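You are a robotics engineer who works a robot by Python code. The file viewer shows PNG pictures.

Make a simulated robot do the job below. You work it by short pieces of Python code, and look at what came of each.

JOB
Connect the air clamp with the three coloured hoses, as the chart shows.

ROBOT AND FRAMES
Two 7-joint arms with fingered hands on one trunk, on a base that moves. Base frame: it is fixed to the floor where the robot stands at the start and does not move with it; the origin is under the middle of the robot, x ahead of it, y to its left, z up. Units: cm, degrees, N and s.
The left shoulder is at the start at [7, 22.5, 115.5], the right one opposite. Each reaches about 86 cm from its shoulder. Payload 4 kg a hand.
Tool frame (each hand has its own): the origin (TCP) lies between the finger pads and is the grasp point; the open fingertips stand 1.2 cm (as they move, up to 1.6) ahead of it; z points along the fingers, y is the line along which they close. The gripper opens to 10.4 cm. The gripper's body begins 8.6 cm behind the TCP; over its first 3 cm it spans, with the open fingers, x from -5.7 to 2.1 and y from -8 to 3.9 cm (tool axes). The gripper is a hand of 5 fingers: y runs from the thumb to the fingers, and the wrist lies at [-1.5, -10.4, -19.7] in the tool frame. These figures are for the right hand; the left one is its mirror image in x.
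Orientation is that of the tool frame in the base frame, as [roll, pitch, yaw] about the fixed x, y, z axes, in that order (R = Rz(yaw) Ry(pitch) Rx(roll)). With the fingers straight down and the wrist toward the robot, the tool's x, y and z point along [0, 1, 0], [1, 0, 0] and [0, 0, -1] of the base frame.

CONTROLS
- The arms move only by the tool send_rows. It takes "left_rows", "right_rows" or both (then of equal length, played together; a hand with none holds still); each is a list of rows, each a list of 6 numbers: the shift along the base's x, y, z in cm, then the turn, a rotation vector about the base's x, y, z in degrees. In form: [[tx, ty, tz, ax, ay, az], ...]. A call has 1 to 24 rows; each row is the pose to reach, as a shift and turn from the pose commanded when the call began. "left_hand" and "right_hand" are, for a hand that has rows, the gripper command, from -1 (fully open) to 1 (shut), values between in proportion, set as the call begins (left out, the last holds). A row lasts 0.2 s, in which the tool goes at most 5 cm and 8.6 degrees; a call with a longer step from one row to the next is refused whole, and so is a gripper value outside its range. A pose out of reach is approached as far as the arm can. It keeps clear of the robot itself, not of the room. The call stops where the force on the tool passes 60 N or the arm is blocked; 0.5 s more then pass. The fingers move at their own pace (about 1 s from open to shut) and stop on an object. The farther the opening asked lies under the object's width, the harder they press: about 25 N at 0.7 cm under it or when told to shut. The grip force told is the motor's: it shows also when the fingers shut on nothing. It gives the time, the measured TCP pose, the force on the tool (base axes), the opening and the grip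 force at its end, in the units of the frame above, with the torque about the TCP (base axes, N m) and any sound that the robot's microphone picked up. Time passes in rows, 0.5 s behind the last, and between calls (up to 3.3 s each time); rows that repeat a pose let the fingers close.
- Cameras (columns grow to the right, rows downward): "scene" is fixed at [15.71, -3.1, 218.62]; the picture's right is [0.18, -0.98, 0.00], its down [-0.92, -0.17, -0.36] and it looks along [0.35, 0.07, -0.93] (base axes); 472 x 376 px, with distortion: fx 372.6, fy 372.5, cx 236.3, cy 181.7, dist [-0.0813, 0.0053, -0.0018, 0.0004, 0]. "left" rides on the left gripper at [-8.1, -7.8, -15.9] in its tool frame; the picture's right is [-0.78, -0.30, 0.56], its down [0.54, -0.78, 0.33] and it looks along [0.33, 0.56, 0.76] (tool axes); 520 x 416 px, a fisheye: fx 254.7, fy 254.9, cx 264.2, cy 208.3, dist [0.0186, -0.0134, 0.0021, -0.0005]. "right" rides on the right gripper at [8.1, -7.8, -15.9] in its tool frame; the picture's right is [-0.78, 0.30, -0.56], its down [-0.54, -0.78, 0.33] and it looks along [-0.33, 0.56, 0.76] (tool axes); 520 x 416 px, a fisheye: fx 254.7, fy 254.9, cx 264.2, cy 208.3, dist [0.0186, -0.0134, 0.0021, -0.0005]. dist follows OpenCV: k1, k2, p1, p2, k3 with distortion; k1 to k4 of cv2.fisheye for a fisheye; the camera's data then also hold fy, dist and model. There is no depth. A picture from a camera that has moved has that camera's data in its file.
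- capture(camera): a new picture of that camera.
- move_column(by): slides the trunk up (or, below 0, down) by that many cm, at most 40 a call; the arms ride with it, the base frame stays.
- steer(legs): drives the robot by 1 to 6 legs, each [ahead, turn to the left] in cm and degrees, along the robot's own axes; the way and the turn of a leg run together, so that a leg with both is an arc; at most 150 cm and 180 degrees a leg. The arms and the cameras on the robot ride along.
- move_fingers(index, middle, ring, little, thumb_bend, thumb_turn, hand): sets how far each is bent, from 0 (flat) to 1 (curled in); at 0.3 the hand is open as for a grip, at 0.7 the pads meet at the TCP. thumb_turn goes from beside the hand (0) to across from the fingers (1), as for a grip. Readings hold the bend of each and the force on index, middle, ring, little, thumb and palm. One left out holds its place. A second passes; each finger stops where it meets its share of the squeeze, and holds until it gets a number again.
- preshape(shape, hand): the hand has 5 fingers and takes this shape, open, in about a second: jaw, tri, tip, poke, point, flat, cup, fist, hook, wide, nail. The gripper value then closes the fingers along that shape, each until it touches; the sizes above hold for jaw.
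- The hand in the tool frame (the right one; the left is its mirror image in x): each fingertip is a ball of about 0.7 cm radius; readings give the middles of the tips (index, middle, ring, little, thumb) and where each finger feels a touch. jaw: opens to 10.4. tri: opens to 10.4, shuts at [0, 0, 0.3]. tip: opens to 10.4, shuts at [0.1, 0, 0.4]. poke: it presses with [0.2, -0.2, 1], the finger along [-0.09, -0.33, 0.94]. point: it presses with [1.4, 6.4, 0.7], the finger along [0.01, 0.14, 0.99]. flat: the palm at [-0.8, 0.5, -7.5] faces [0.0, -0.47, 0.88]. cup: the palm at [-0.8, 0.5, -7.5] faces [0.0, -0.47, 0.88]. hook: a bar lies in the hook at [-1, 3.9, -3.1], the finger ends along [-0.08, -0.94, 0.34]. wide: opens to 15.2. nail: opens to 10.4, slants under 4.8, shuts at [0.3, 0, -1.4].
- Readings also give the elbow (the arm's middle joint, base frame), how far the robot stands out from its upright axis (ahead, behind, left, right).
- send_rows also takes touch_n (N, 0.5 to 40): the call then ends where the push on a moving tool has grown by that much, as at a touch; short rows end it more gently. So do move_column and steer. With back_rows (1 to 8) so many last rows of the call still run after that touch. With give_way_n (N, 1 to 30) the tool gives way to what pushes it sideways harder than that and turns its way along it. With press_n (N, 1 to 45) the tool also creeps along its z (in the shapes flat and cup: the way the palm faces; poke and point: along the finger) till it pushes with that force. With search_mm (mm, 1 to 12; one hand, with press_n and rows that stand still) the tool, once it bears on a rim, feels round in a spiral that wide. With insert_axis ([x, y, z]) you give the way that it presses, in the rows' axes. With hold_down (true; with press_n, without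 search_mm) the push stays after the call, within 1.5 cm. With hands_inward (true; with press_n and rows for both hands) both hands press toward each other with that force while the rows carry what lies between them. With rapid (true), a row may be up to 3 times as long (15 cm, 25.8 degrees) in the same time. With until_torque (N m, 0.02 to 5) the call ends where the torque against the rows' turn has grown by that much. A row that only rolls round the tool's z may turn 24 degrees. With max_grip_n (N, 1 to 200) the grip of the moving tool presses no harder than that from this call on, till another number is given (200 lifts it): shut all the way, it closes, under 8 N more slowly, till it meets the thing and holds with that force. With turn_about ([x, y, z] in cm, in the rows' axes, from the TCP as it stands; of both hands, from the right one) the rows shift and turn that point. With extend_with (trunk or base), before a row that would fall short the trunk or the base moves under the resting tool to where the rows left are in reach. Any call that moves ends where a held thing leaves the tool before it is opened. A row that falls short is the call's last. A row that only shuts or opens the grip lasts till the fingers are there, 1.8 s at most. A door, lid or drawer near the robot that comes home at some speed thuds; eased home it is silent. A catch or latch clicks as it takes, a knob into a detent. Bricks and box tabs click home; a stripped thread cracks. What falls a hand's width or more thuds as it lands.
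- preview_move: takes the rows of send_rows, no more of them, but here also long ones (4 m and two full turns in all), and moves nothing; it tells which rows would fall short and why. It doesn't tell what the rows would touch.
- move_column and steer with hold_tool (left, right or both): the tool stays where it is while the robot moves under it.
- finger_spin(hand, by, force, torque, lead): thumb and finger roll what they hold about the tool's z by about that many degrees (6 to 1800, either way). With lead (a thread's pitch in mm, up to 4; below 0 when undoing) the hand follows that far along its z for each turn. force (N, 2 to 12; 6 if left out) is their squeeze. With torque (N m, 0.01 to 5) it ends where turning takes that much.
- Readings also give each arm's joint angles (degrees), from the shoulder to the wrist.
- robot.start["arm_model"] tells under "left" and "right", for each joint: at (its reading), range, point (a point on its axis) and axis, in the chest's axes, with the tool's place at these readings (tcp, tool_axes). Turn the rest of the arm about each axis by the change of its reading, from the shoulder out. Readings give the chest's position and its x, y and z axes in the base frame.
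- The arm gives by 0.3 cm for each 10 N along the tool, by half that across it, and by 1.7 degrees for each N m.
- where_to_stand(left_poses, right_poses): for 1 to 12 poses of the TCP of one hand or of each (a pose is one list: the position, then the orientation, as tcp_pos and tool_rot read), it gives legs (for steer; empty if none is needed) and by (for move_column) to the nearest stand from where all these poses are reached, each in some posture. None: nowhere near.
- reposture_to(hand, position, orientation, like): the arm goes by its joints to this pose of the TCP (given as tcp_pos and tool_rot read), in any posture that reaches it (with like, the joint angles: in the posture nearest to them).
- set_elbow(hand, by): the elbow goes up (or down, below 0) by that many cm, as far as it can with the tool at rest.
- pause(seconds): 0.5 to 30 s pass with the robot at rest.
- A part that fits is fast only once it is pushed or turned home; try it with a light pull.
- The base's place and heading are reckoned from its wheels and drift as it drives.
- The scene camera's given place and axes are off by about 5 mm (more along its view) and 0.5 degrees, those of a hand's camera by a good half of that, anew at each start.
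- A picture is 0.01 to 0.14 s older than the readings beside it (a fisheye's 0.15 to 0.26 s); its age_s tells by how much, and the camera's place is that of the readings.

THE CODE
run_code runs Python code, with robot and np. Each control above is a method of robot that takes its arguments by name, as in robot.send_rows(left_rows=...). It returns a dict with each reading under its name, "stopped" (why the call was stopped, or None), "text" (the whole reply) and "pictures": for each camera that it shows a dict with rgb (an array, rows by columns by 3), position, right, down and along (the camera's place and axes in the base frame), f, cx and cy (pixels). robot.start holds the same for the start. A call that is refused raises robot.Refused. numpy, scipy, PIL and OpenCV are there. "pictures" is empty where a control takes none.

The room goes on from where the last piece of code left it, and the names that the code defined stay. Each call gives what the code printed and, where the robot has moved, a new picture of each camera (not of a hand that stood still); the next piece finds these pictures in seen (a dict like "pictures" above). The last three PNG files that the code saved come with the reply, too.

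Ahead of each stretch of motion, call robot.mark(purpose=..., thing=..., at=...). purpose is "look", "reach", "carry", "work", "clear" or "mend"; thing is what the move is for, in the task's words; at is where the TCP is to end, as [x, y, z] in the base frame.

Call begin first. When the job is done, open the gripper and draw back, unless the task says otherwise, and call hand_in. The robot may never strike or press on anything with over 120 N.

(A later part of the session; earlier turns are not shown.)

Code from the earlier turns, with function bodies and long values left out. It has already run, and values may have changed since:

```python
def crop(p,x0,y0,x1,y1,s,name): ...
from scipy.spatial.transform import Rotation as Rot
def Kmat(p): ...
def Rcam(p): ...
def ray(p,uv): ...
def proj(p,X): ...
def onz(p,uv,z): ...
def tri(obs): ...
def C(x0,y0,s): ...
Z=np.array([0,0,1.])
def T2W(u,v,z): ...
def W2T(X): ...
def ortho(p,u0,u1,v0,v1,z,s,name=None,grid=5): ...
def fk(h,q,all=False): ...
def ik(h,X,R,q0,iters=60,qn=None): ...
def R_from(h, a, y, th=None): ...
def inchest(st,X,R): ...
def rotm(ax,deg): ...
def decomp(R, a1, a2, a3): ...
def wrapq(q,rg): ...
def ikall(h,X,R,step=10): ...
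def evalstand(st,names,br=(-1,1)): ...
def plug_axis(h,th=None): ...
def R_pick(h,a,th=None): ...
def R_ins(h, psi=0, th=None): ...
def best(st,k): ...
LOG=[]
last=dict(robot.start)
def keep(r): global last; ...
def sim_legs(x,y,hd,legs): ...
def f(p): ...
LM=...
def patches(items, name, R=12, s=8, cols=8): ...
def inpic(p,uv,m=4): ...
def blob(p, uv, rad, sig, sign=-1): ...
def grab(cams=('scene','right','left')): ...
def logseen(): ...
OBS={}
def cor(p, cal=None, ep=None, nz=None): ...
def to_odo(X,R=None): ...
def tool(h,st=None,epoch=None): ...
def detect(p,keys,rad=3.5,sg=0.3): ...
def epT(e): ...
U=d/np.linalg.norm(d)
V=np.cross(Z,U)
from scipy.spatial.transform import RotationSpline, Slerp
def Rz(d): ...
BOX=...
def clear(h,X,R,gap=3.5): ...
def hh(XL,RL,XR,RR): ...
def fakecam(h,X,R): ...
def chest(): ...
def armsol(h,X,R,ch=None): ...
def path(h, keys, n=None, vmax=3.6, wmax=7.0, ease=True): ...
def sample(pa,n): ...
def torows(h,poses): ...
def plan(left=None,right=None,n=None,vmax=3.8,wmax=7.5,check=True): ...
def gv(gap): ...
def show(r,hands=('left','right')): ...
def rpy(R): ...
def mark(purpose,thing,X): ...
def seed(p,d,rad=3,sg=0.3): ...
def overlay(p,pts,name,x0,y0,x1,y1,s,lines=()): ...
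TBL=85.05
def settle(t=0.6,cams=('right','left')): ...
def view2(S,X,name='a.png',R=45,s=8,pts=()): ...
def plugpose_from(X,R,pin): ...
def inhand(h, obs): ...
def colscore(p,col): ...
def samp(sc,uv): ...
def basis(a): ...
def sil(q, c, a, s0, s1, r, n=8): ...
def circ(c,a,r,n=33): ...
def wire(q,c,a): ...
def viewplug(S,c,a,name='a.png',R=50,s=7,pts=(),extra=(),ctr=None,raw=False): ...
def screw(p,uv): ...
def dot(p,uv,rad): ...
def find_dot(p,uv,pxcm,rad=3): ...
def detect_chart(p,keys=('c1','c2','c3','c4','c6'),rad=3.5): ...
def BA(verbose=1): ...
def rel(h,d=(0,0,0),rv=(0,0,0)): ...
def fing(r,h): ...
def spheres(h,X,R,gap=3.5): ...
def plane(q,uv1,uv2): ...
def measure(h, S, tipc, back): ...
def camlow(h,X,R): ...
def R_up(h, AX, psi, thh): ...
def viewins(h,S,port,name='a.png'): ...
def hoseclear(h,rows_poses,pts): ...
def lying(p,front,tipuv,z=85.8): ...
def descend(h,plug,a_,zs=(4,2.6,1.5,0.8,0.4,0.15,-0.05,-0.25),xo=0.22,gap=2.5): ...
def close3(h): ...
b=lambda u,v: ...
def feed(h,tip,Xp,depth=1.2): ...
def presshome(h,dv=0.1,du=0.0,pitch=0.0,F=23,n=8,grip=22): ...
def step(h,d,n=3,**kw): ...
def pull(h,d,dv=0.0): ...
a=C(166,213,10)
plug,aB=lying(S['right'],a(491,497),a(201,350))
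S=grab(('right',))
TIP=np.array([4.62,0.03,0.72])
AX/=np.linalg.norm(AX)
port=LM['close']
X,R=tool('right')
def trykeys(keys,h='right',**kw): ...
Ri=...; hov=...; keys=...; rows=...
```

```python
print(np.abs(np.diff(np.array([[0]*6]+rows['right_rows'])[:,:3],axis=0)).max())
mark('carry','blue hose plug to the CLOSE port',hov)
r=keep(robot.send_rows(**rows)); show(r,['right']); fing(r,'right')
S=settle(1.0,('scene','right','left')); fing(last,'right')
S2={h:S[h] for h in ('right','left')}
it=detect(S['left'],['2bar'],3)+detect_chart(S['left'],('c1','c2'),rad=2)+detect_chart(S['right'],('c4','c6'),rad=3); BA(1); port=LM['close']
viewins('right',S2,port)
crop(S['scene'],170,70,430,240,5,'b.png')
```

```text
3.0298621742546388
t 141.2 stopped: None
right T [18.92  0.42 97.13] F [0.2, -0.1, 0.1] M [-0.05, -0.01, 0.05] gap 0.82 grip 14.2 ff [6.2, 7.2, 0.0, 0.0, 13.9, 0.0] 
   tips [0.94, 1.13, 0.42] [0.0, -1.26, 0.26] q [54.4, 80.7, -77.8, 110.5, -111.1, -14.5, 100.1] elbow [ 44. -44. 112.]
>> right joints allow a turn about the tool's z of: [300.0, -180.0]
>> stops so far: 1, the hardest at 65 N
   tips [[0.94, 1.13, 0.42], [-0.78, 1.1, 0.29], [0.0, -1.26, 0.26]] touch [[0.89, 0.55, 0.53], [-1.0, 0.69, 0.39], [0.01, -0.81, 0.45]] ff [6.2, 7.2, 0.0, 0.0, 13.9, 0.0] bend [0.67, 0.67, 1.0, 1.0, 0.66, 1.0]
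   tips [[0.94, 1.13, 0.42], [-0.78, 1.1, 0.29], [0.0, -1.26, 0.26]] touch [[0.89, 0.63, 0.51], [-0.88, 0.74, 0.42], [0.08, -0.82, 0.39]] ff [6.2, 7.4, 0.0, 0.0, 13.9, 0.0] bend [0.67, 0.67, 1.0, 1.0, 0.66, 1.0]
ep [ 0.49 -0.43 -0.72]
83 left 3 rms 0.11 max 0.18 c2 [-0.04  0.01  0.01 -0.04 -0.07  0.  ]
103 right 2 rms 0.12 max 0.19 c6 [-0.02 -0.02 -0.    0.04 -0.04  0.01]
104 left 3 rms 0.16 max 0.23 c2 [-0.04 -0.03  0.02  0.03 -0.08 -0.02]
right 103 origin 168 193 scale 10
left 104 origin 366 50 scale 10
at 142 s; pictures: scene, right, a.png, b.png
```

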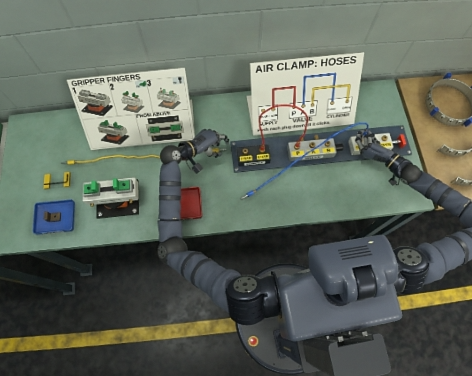

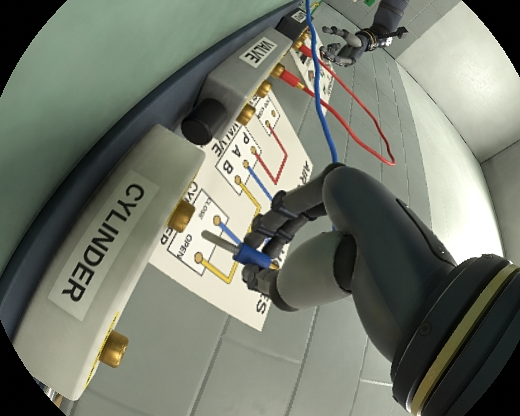

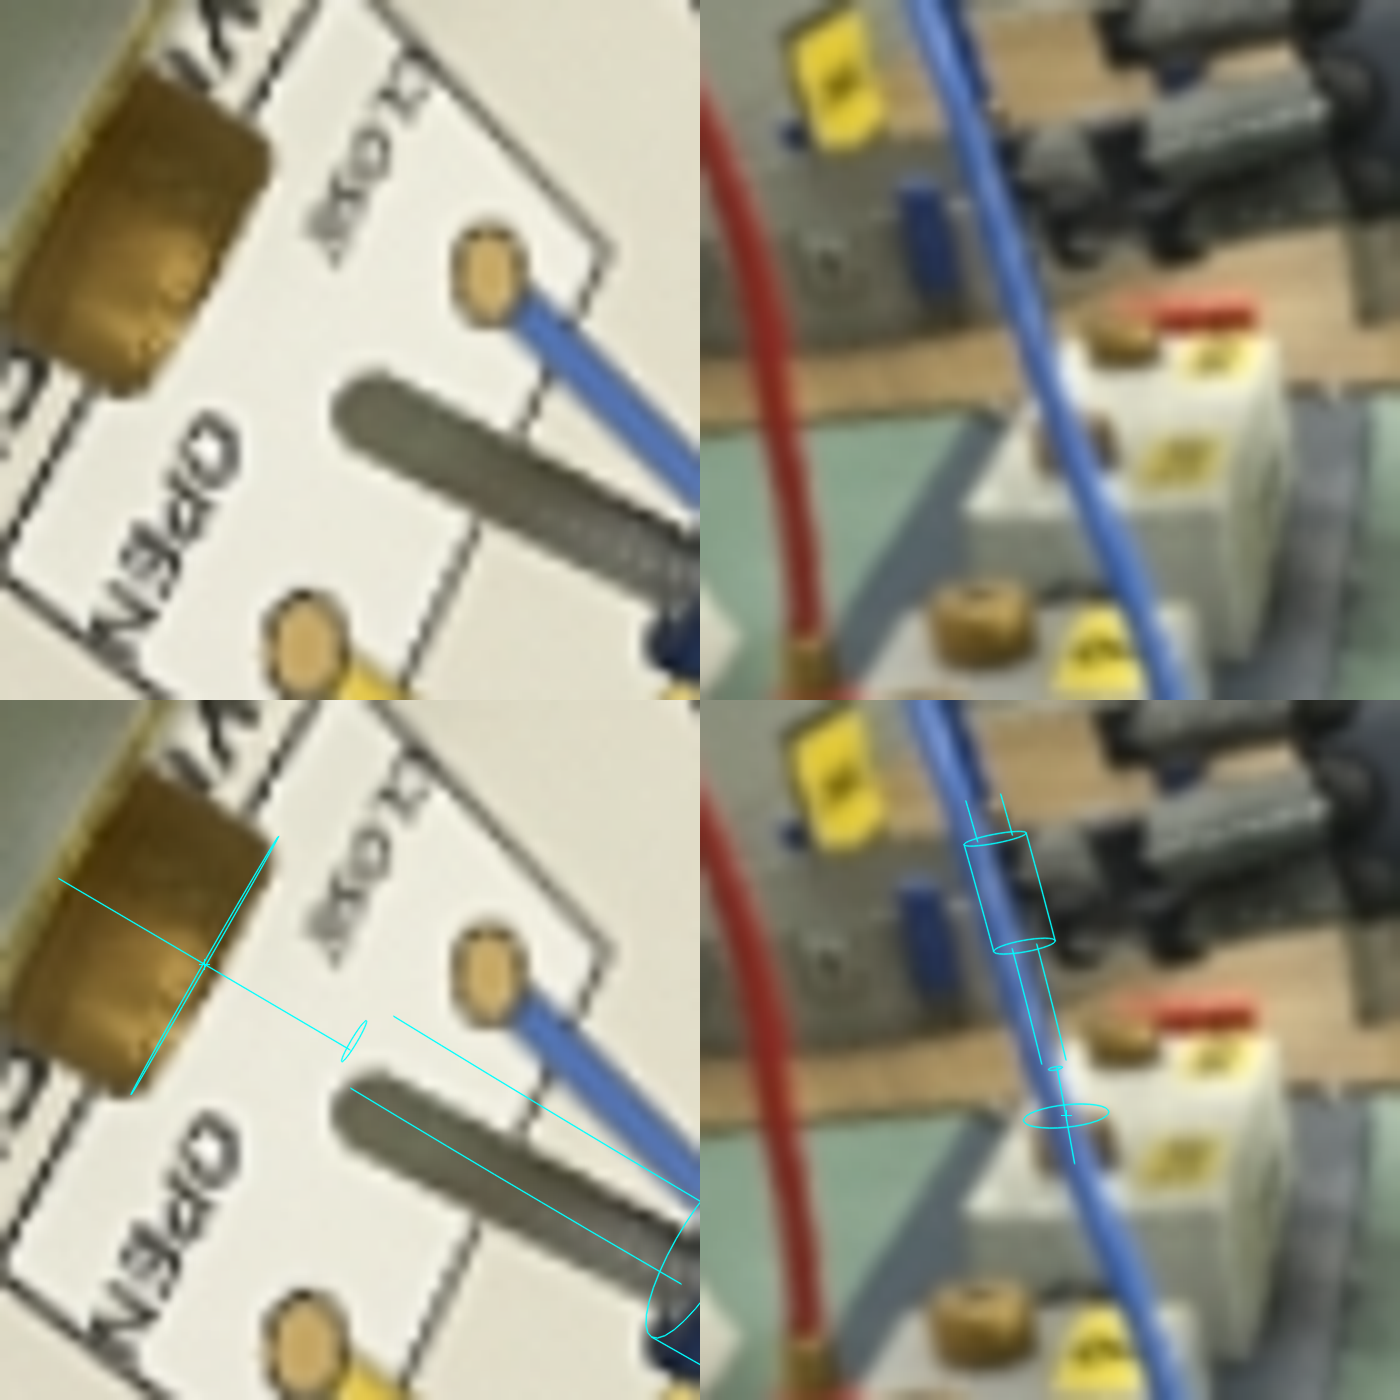

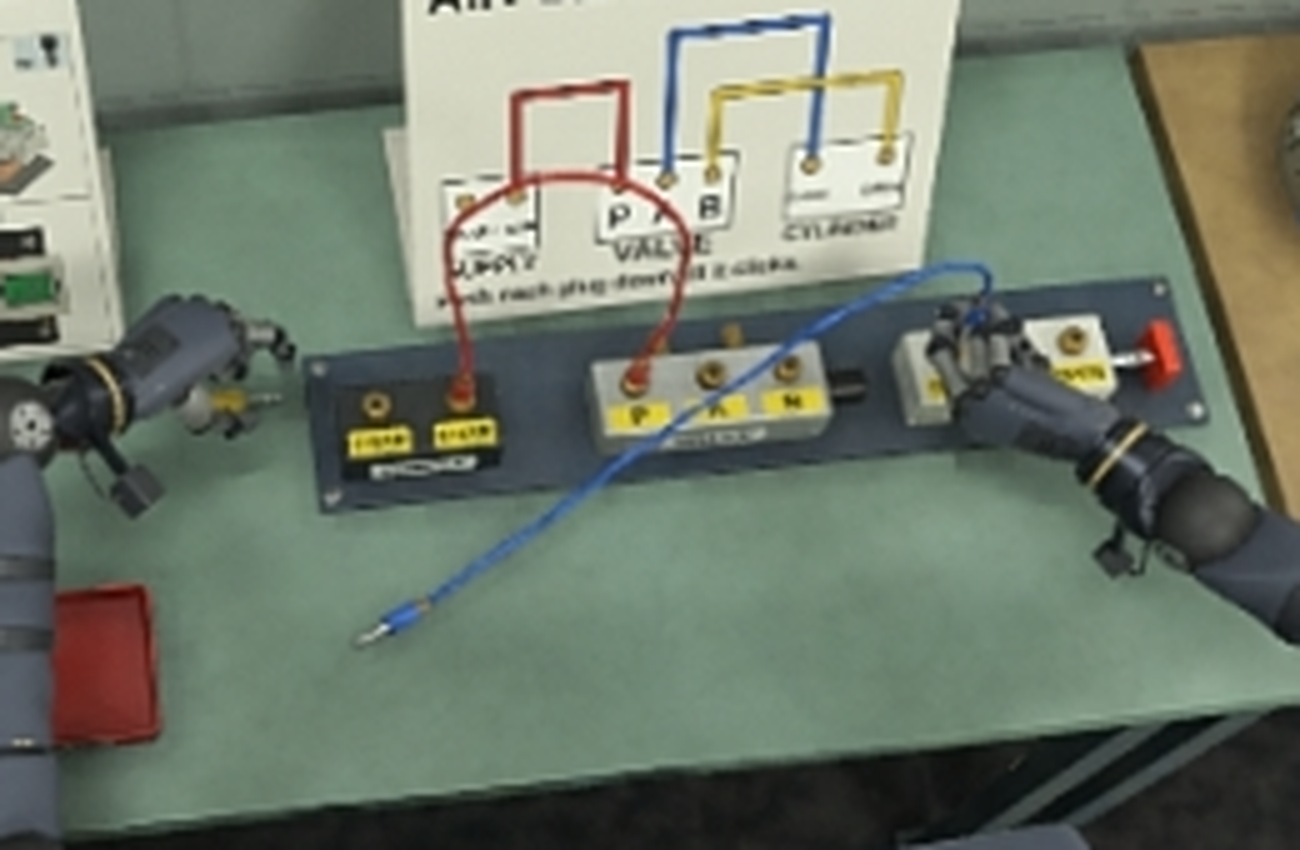

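```python
def measure1(h,p,tipc,back,zt=0.78,z0=0.45):
    # one camera, with the plug's depth in the fingers taken from the grips so far
    q=cor(p); X,R=tool(h,p['st'],p['epoch'])
    def hit(uv,fz):
        o,d=ray(q,uv); o=R.T@(o-X); d=R.T@d; P_=o+d*(0.6-o[2])/d[2]
        for i in range(3): P_=o+d*(fz(abs(P_[0]))-o[2])/d[2]
        return P_
    fz=lambda x:z0+(zt-z0)*x/4.6
    c=hit(tipc,fz); b_=hit(back,fz); ax=(c-b_)/np.linalg.norm(c-b_); t=c+0.3*ax
    print('tool tip',t,'axis',ax,'tip T',W2T(X+R@t),'lean',np.degrees([(R@ax)@U,(R@ax)@V])); return X+R@t,R@ax,t,ax
a=C(168,193,10)
OBS[103,'close']=(np.array(a(203,270)),0.4); BA(1); port=LM['close']; print(W2T(port))
tip,a_,TIP,AX=measure1('right',S['right'],a(370,408),a(690,575))
X,R=tool('right')
def realign(h,port,H,thh=84,psi=0):
    R_=R_up(h,AX,psi,thh); X_=port+Z*H-R_@TIP; X,R=tool(h)
    print('move',W2T(X_)-W2T(X),Rot.from_matrix(R_@R.T).as_rotvec(degrees=True)@np.array([U,V,Z]).T)
    sl=Slerp([0,1],Rot.from_matrix([R,R_]))
    r=keep(robot.send_rows(**{h+'_rows':torows(h,[((X+X_)/2+Z*0.1,sl(0.6).as_matrix()),(X_,R_)])})); show(r,[h]); fing(r,h)
realign('right',port,0.55)
S2=settle(0.6)
it=detect(S2['left'],['2bar'],3)+detect_chart(S2['left'],('c1','c2'),rad=2)+detect_chart(S2['right'],('c4','c6'),rad=3); BA(1); port=LM['close']
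viewins('right',S2,port)
```

```text
ep [ 0.49 -0.43 -0.72]
83 left 3 rms 0.11 max 0.18 c2 [-0.04  0.01  0.01 -0.04 -0.07  0.  ]
103 right 3 rms 0.09 max 0.14 c6 [-0.02 -0.03 -0.    0.04 -0.04  0.01]
104 left 3 rms 0.16 max 0.23 c2 [-0.04 -0.03  0.02  0.03 -0.08 -0.02]
[19.06  0.53 91.25]
tool tip [ 4.59 -0.33  0.78] axis [ 1.   -0.04  0.07] tip T [19.32  0.62 92.47] lean [ 2.73 -2.07]
move [-0.04 -0.1  -0.66] [ 0.18  2.7  -0.25]
t 143.1 stopped: None
right T [18.99  0.36 96.36] F [-0.9, -0.1, -0.9] M [-0.01, 0.0, 0.02] gap 0.82 grip 14.2 ff [6.2, 7.3, 0.0, 0.1, 13.8, 0.0] 
   tips [0.94, 1.13, 0.42] [0.0, -1.26, 0.26] q [53.4, 80.0, -78.7, 109.2, -112.2, -18.0, 102.2] elbow [ 45. -43. 111.]
>> right joints allow a turn about the tool's z of: [290.0, -180.0]
>> stops so far: 1, the hardest at 65 N
   tips [[0.94, 1.13, 0.42], [-0.78, 1.1, 0.29], [0.0, -1.26, 0.26]] touch [[0.94, 0.59, 0.5], [-0.94, 0.79, 0.39], [0.05, -0.83, 0.41]] ff [6.2, 7.3, 0.0, 0.1, 13.8, 0.0] bend [0.67, 0.67, 1.0, 1.0, 0.66, 1.0]
ep [ 0.5  -0.42 -0.71]
104 left 3 rms 0.14 max 0.22 c2 [-0.04 -0.03  0.02  0.03 -0.07 -0.02]
105 right 2 rms 0.12 max 0.17 c6 [ 0.02 -0.02  0.    0.05  0.05  0.01]
106 left 3 rms 0.15 max 0.22 c2 [-0.03 -0.03  0.02  0.04 -0.06 -0.02]
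right 105 origin 177 201 scale 10
left 106 origin 366 50 scale 10
at 144 s; pictures: scene, right, a.png
```

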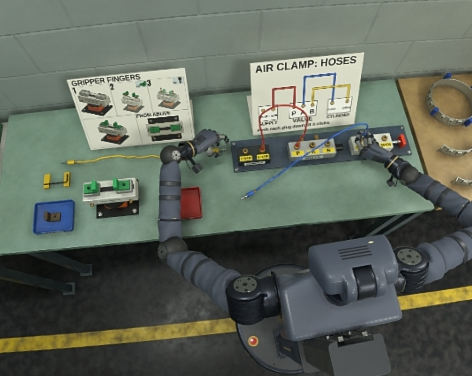

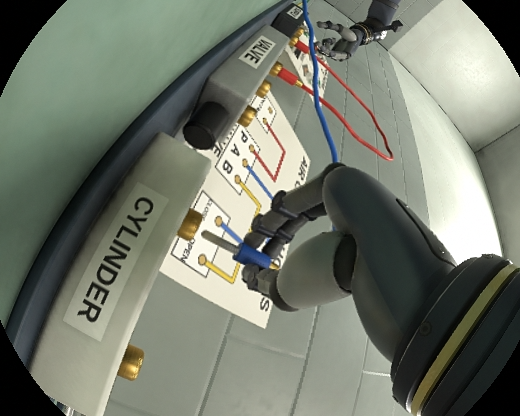

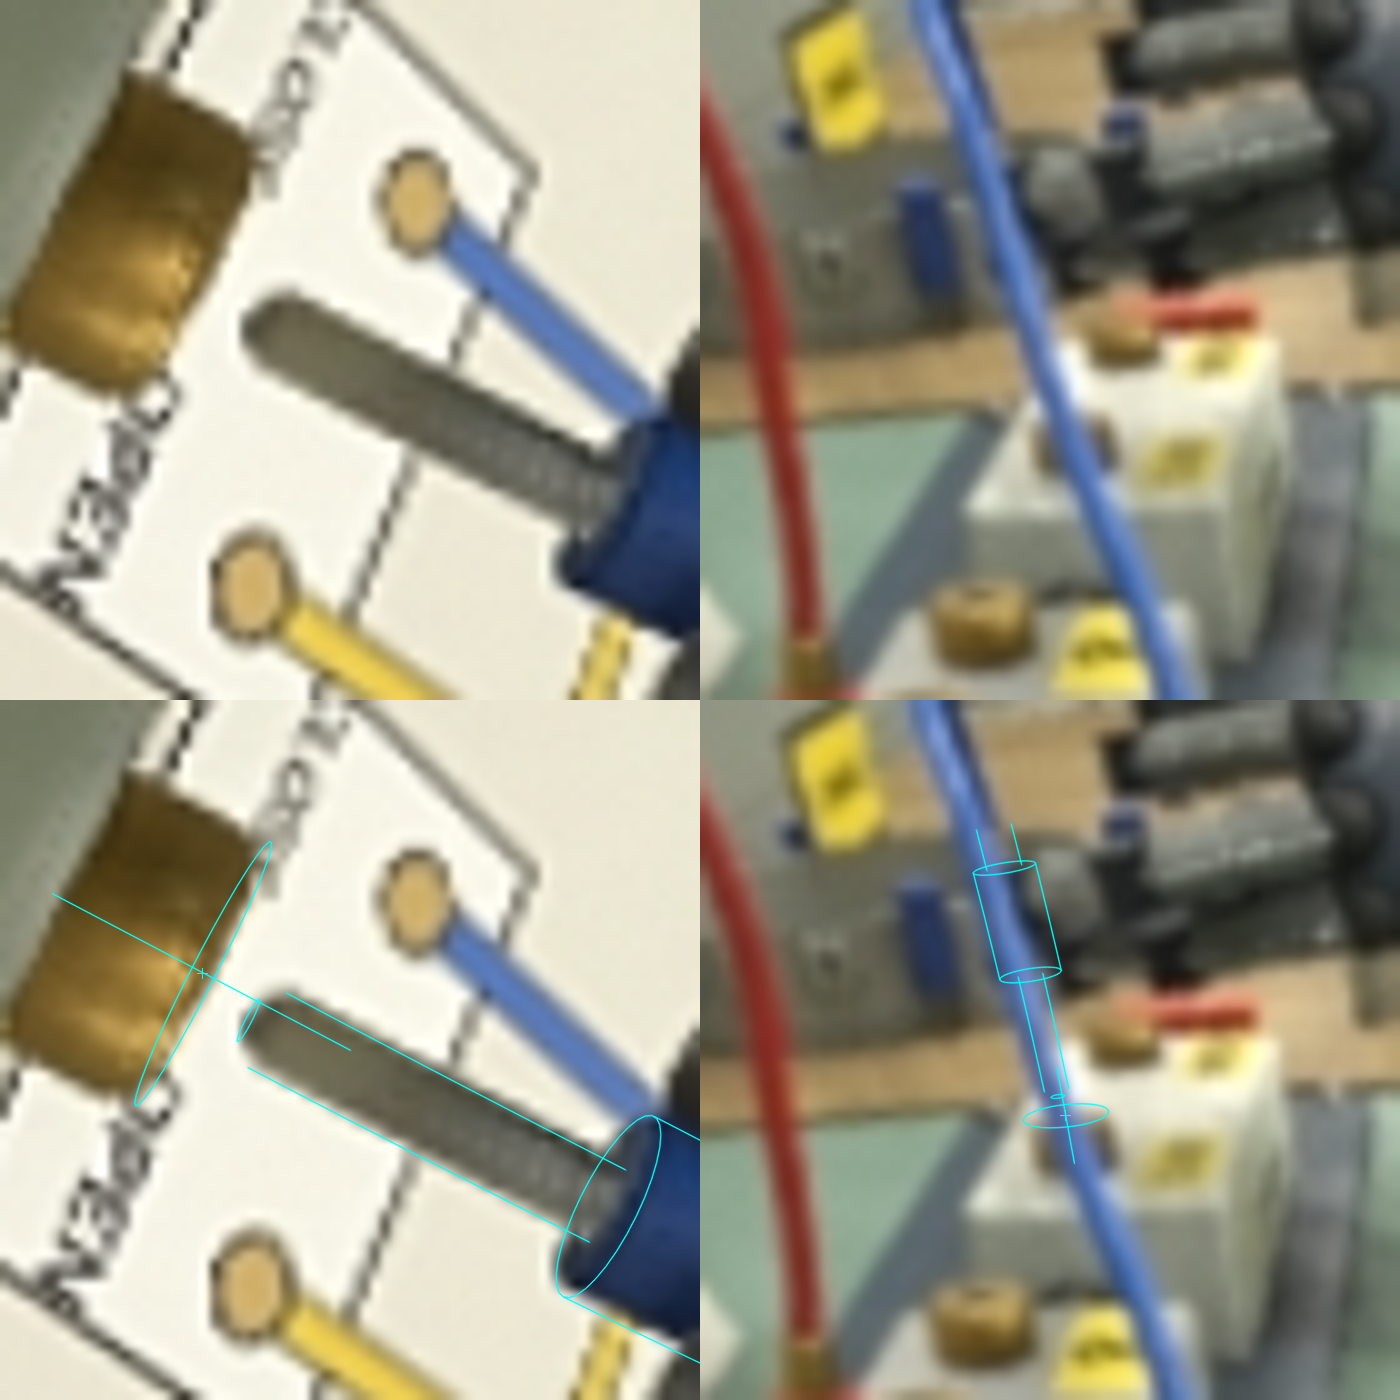

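```python
print(BOX, TBL)
print({k:W2T(v).round(2) for k,v in LM.items()})
```

```text
{'table': ([-120, -29, 0], [90, 30, 85.05]), 'plate': ([-31, -6.2, 0], [41, 7.3, 86.1]), 'supply': ([-28.7, -3.7, 0], [-16.7, 2, 90.4]), 'valve': ([-9, -3.7, 0], [12, 2, 90.4]), 'cyl': ([15.5, -3.7, 0], [38, 2, 90.4]), 'tray': ([-60, -23, 0], [-44, -10.5, 88.5]), 'fix': ([-88, -21, 0], [-63, -7, 99])} 85.05
{'2bar': array([-25.87,   0.29,  91.24]), '6bar': array([-19.4 ,   0.34,  91.24]), 'P': array([-5.91,  0.41, 91.25]), 'A': array([ 0.1 ,  0.44, 91.25]), 'B': array([ 6.09,  0.47, 91.25]), 'close': array([19.07,  0.55, 91.25]), 'open': array([29.01,  0.6 , 91.24]), 'sFL': array([-29.62,  -4.59,  86.01]), 'sBL': array([-29.66,   6.39,  86.01]), 'sFR': array([39.76, -4.19, 86.  ]), 'sBR': array([39.68,  6.52, 86.01]), 'c1': array([-17.4 ,  14.96,  94.91]), 'c2': array([-13.44,  15.08,  94.92]), 'c3': array([-5.22, 15.32, 94.92]), 'c4': array([-1.58, 15.36, 94.88]), 'c5': array([ 2.08, 15.53, 94.93]), 'c6': array([ 9.97, 15.66, 94.9 ]), 'c7': array([16.56, 15.96, 95.02])}
at 144 s; pictures: none, as the robot has not moved
```

```python
h='right'; port=LM['close']
c_=C(177,201,10)
tip,a_,t_,ax_=measure1(h,S2['right'],c_(279,329),c_(605,505))
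print('port',W2T(port),'off',W2T(tip)-W2T(port))
print('port pix',proj(cor(S2['right']),port),c_(190,270))
viewins(h,S2,port)
S_=grab(('scene',))
crop(S_['scene'],100,40,400,260,4,'b.png')
```

```text
tool tip [ 4.66 -0.28  0.78] axis [ 1.   -0.02  0.07] tip T [19.12  0.68 91.64] lean [-0.9  -1.65]
port [19.07  0.55 91.25] off [0.05 0.13 0.39]
port pix [196.72 227.81] (195.55, 227.55)
right 105 origin 177 201 scale 10
left 106 origin 366 50 scale 10
at 144 s; pictures: a.png, b.png
```

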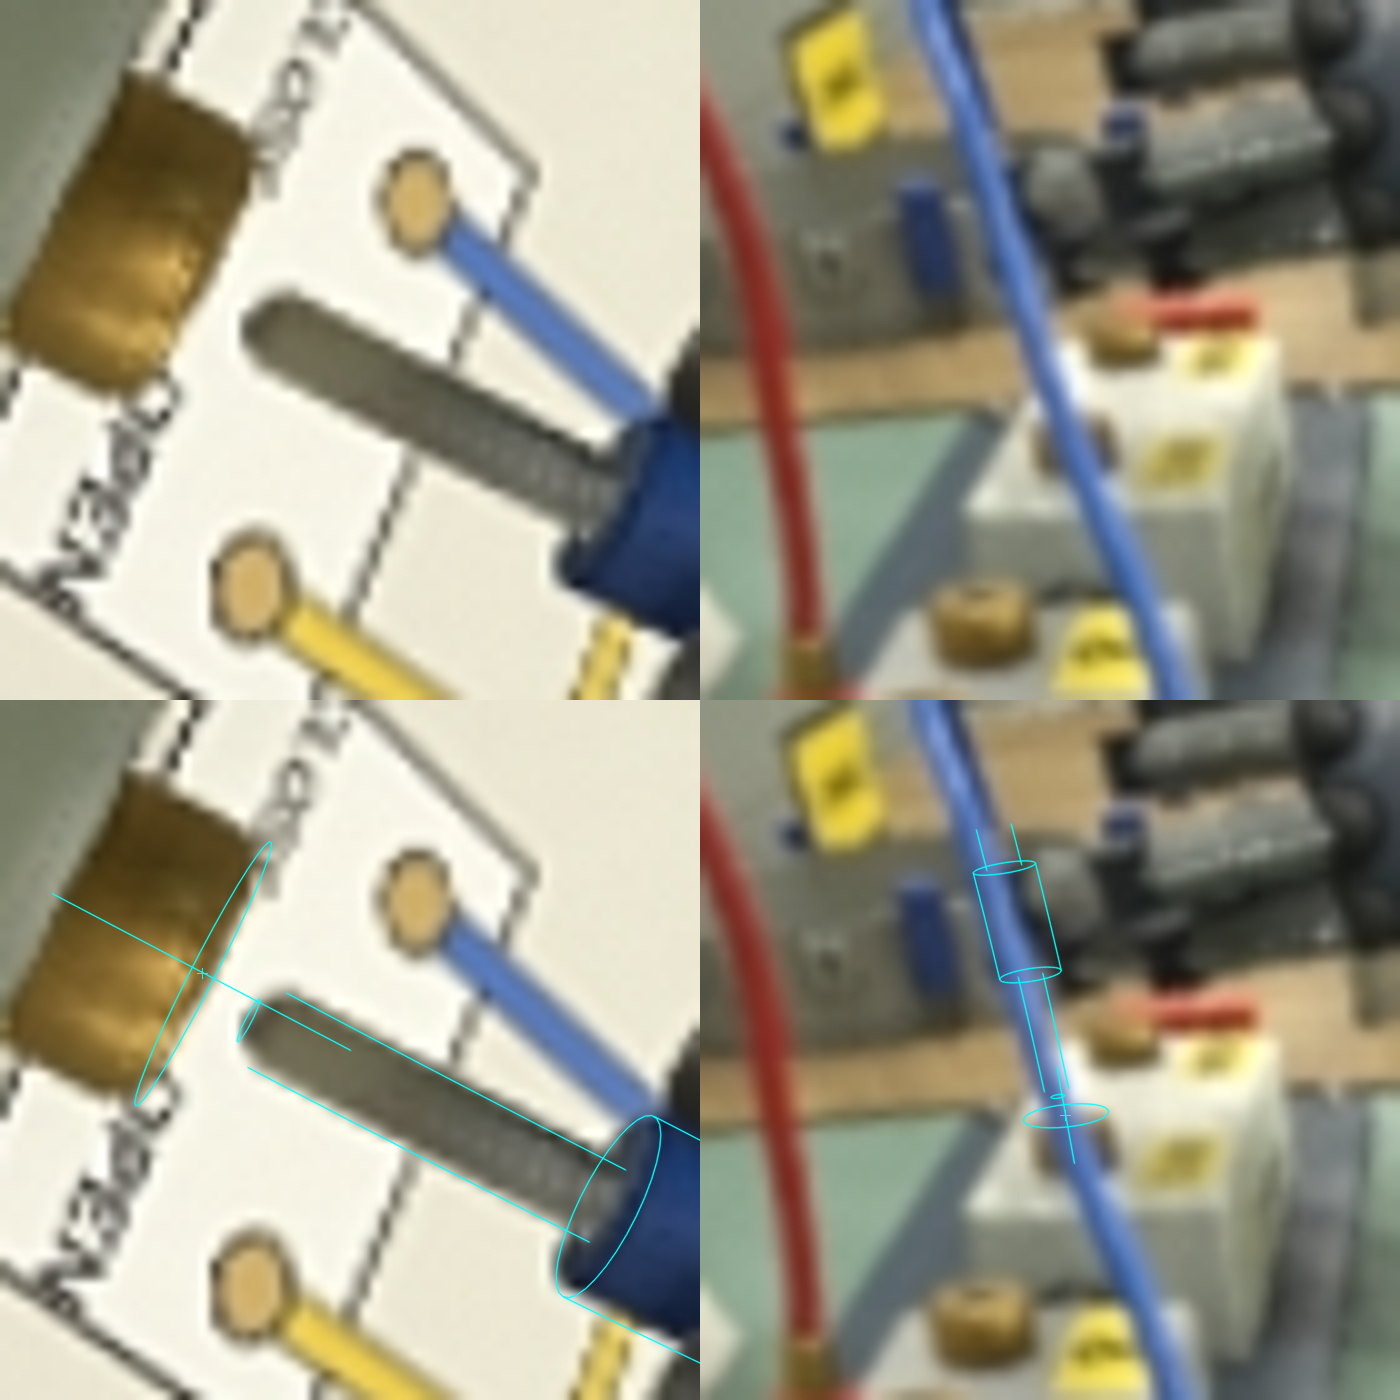

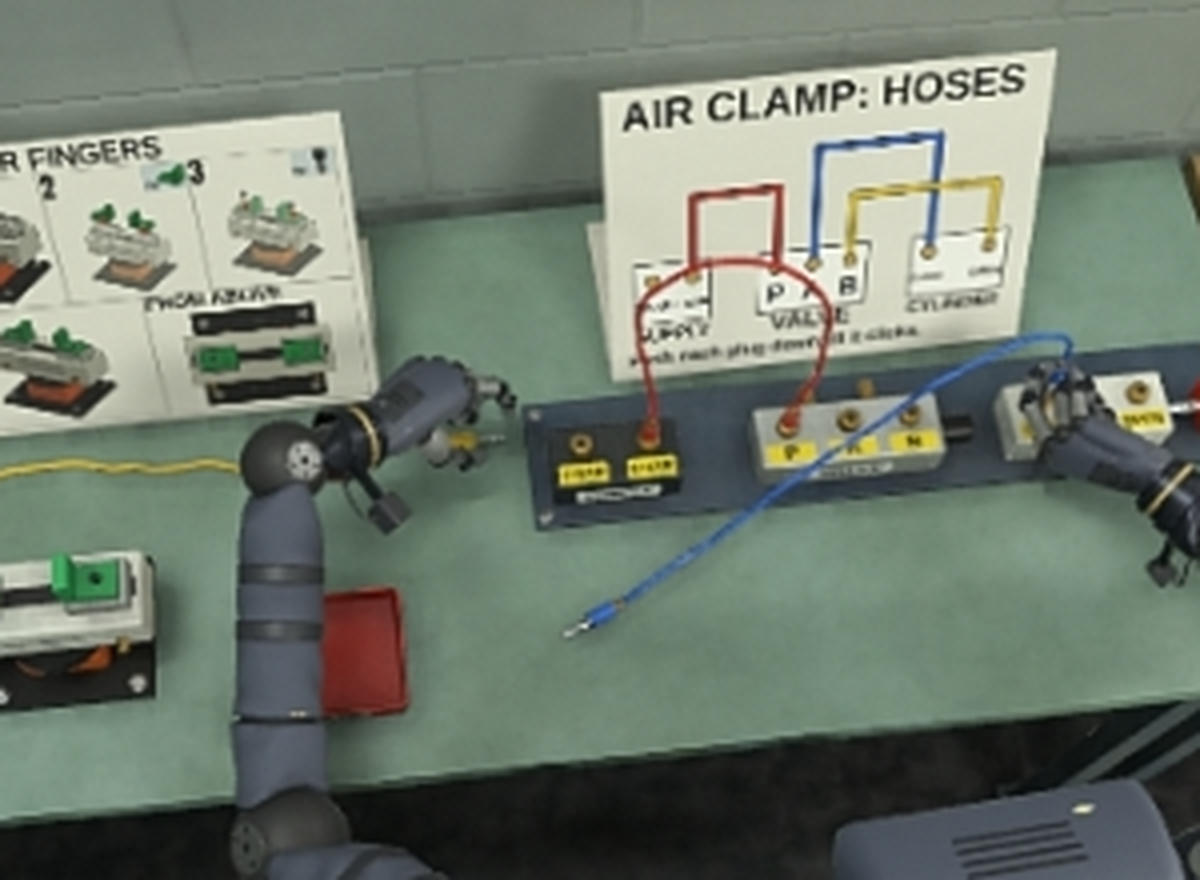

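```python
X,R=tool(h)
tip=port+U*0.09+V*0.10+Z*0.42
mark('work','blue hose plug into CLOSE',X-Z*2.4)
r=feed(h,tip,port,depth=1.9)
S3=settle(0.5)
viewins(h,S3,port)
```

```text
t 145.8 stopped: stopped in row 7 (right hand): the force on the tool changed by as much as was asked; the commanded pose now lies on the row's line, as far along as the tool got
right T [18.98  0.01 94.66] F [0.5, -1.3, 0.3] M [0.02, 0.0, 0.01] gap 0.85 grip 13.9 ff [6.4, 6.8, 0.0, 0.0, 13.8, 0.0] 
   tips [0.86, 0.98, 0.33] [0.0, -1.26, 0.26] q [51.4, 79.1, -79.2, 108.3, -111.5, -20.0, 100.1] elbow [ 44. -43. 111.]
>> right joints allow a turn about the tool's z of: [290.0, -130.0]
>> stops so far: 1, the hardest at 65 N
>> stopped in row 7 (right hand): the force on the tool changed by as much as was asked; the commanded pose now lies on the row's line, as far along as the tool got
   tips [[0.86, 0.98, 0.33], [-0.78, 1.1, 0.29], [0.0, -1.26, 0.26]] touch [[0.83, 0.57, 0.5], [-0.94, 0.63, 0.41], [-0.01, -0.9, 0.45]] ff [6.4, 6.8, 0.0, 0.0, 13.8, 0.0] bend [0.67, 0.68, 1.0, 1.0, 0.66, 1.0]
tip [ 0.07 -0.23 -1.24] cam 85.94047502632661
right 108 origin 195 212 scale 10
left 109 origin 365 50 scale 10
at 146 s; pictures: scene, right, a.png
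```

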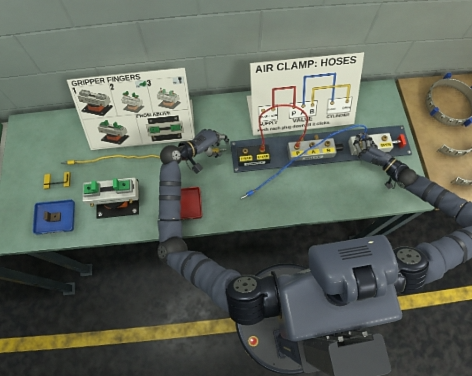

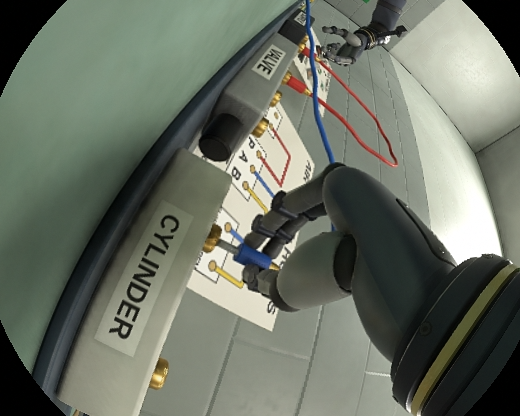

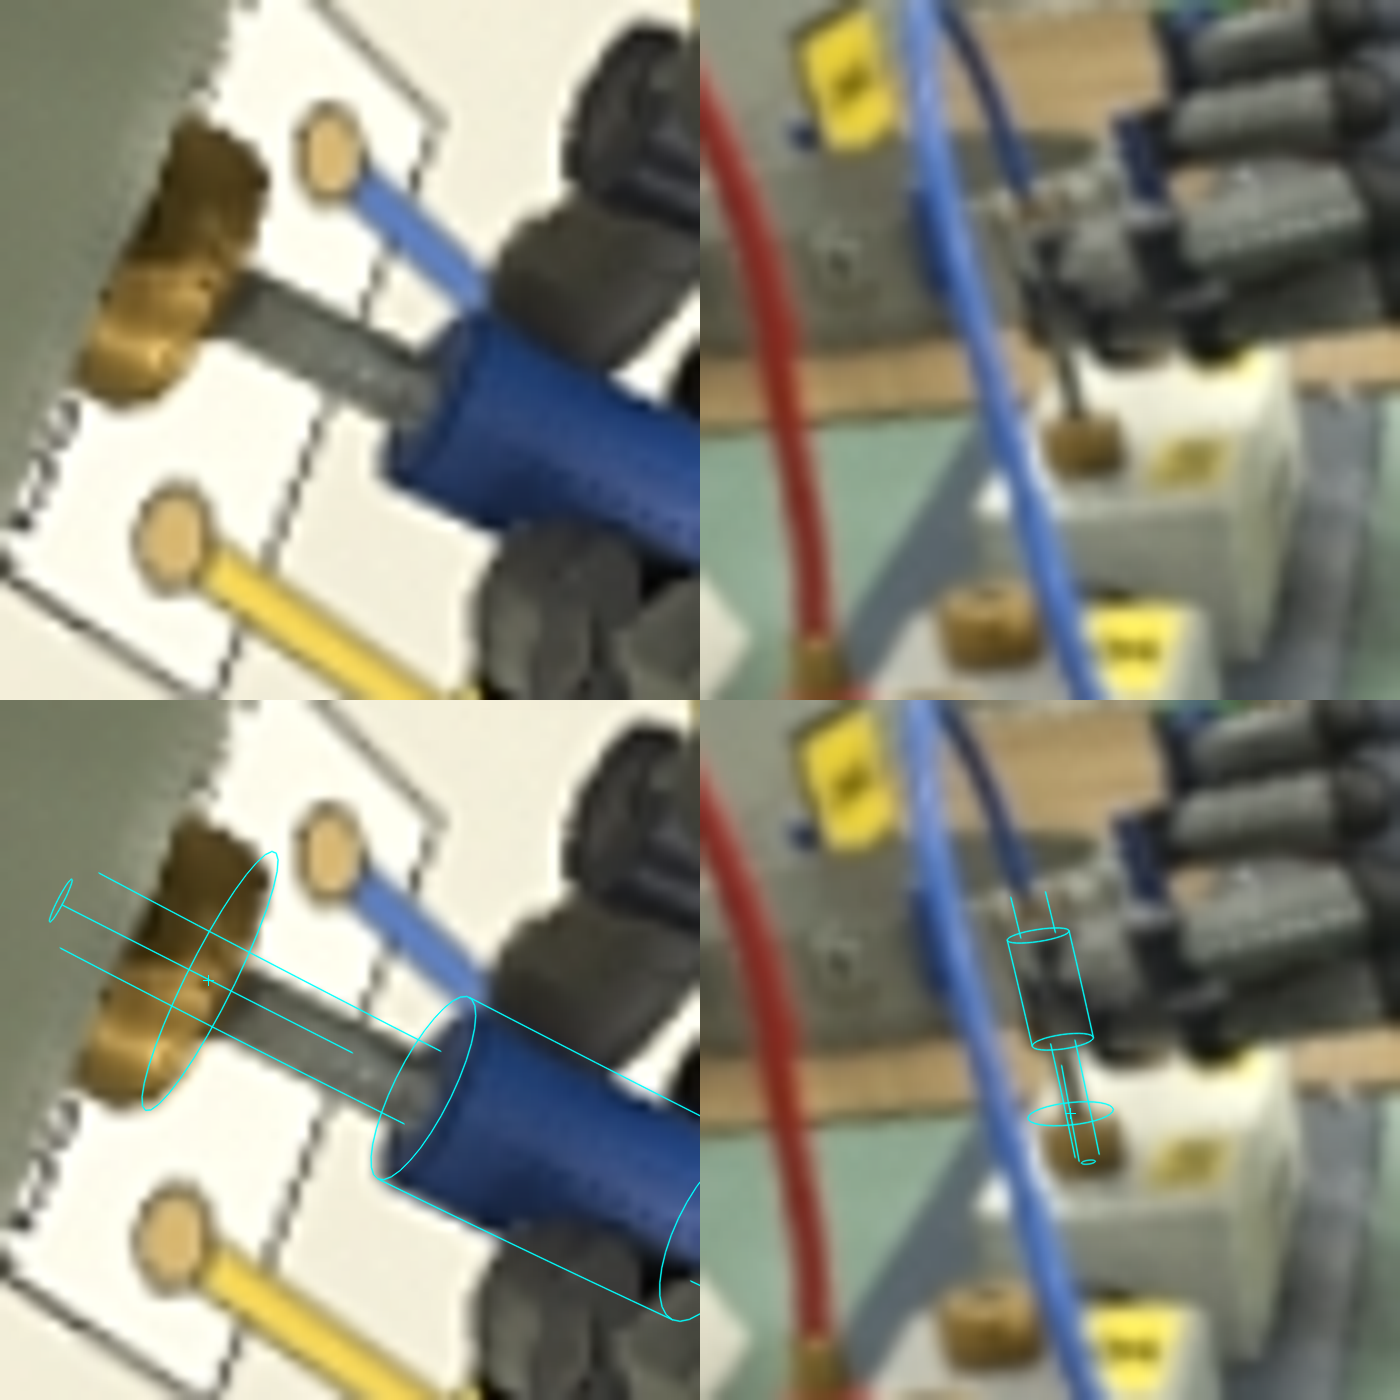

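```python
r=step(h,-Z*1.2+V*0.12,right_hand=1,max_grip_n=200)
S3=grab(('right','left'))
viewins(h,S3,port)
```

```text
t 147.4 stopped: None
right T [19.01  0.15 94.14] F [-2.9, -3.3, 8.1] M [-0.08, -0.02, -0.06] gap 0.71 grip 24.9 ff [11.8, 11.0, 0.0, 0.0, 25.9, 0.0] 
   tips [0.57, 1.01, 0.36] [-0.35, -1.16, 0.33] q [50.6, 78.2, -79.6, 107.0, -112.0, -21.6, 99.7] elbow [ 44. -43. 110.]
>> right joints allow a turn about the tool's z of: [290.0, -120.0]
>> stops so far: 1, the hardest at 65 N
   tips [[0.57, 1.01, 0.36], [-1.32, 1.11, 0.32], [-0.35, -1.16, 0.33]] touch [[0.62, 0.57, 0.49], [-1.19, 0.72, 0.44], [-0.29, -0.78, 0.35]] ff [11.8, 11.0, 0.0, 0.0, 25.9, 0.0] bend [0.68, 0.67, 1.0, 1.0, 0.67, 1.0]
   mean F (U,V,Z) [ 2.28 -3.72  7.41]
right 110 origin 204 217 scale 10
left 111 origin 365 50 scale 10
at 147 s; pictures: scene, right, a.png
```

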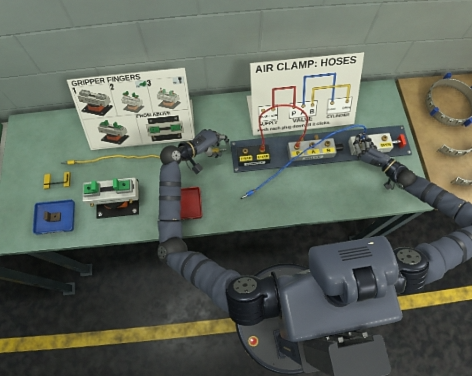

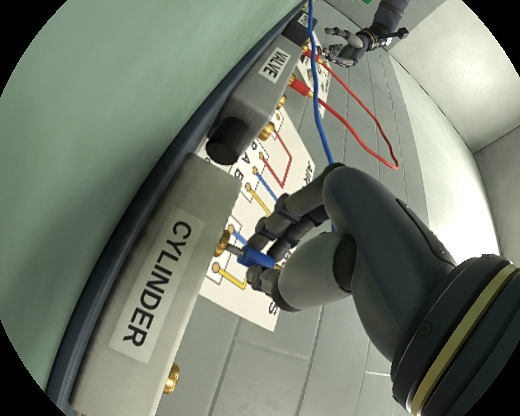

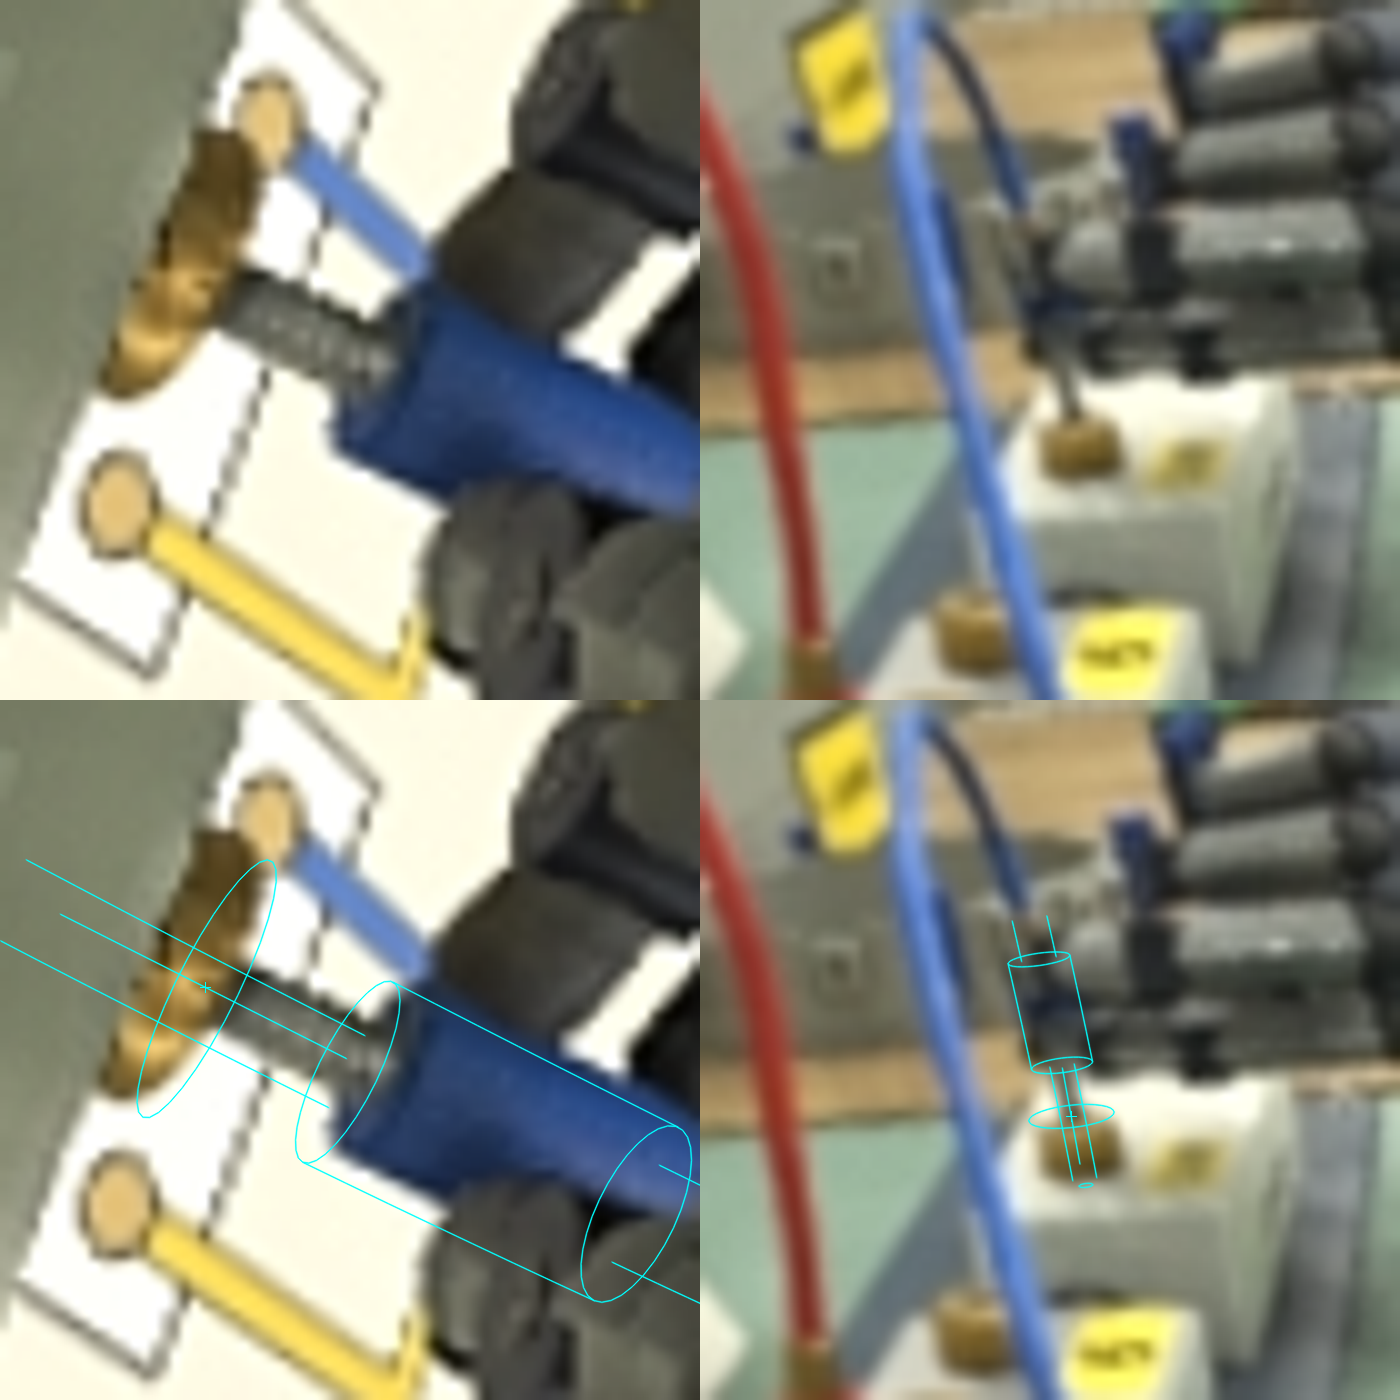

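```python
r=step(h,-Z*0.7+U*0.15-V*0.15)
S3=grab(('right','left'))
viewins(h,S3,port)
```

```text
t 148.5 stopped: None
right T [18.97  0.06 93.67] F [-4.2, -1.6, 13.6] M [0.02, -0.04, 0.0] gap 0.71 grip 25.1 ff [12.7, 12.0, 0.1, 0.0, 25.8, 0.0] 
   tips [0.57, 1.01, 0.36] [-0.35, -1.16, 0.33] q [50.1, 77.9, -79.9, 106.3, -112.7, -22.8, 100.0] elbow [ 44. -43. 110.]
>> right joints allow a turn about the tool's z of: [290.0, -120.0]
>> stops so far: 1, the hardest at 65 N
   tips [[0.57, 1.01, 0.36], [-1.32, 1.11, 0.32], [-0.35, -1.16, 0.33]] touch [[0.54, 0.56, 0.53], [-1.36, 0.67, 0.36], [-0.29, -0.82, 0.31]] ff [12.7, 12.0, 0.1, 0.0, 25.8, 0.0] bend [0.68, 0.67, 1.0, 1.0, 0.67, 1.0]
   mean F (U,V,Z) [ 0.98 -4.95 12.49]
right 112 origin 208 217 scale 10
left 113 origin 366 51 scale 10
at 149 s; pictures: scene, right, a.png
```

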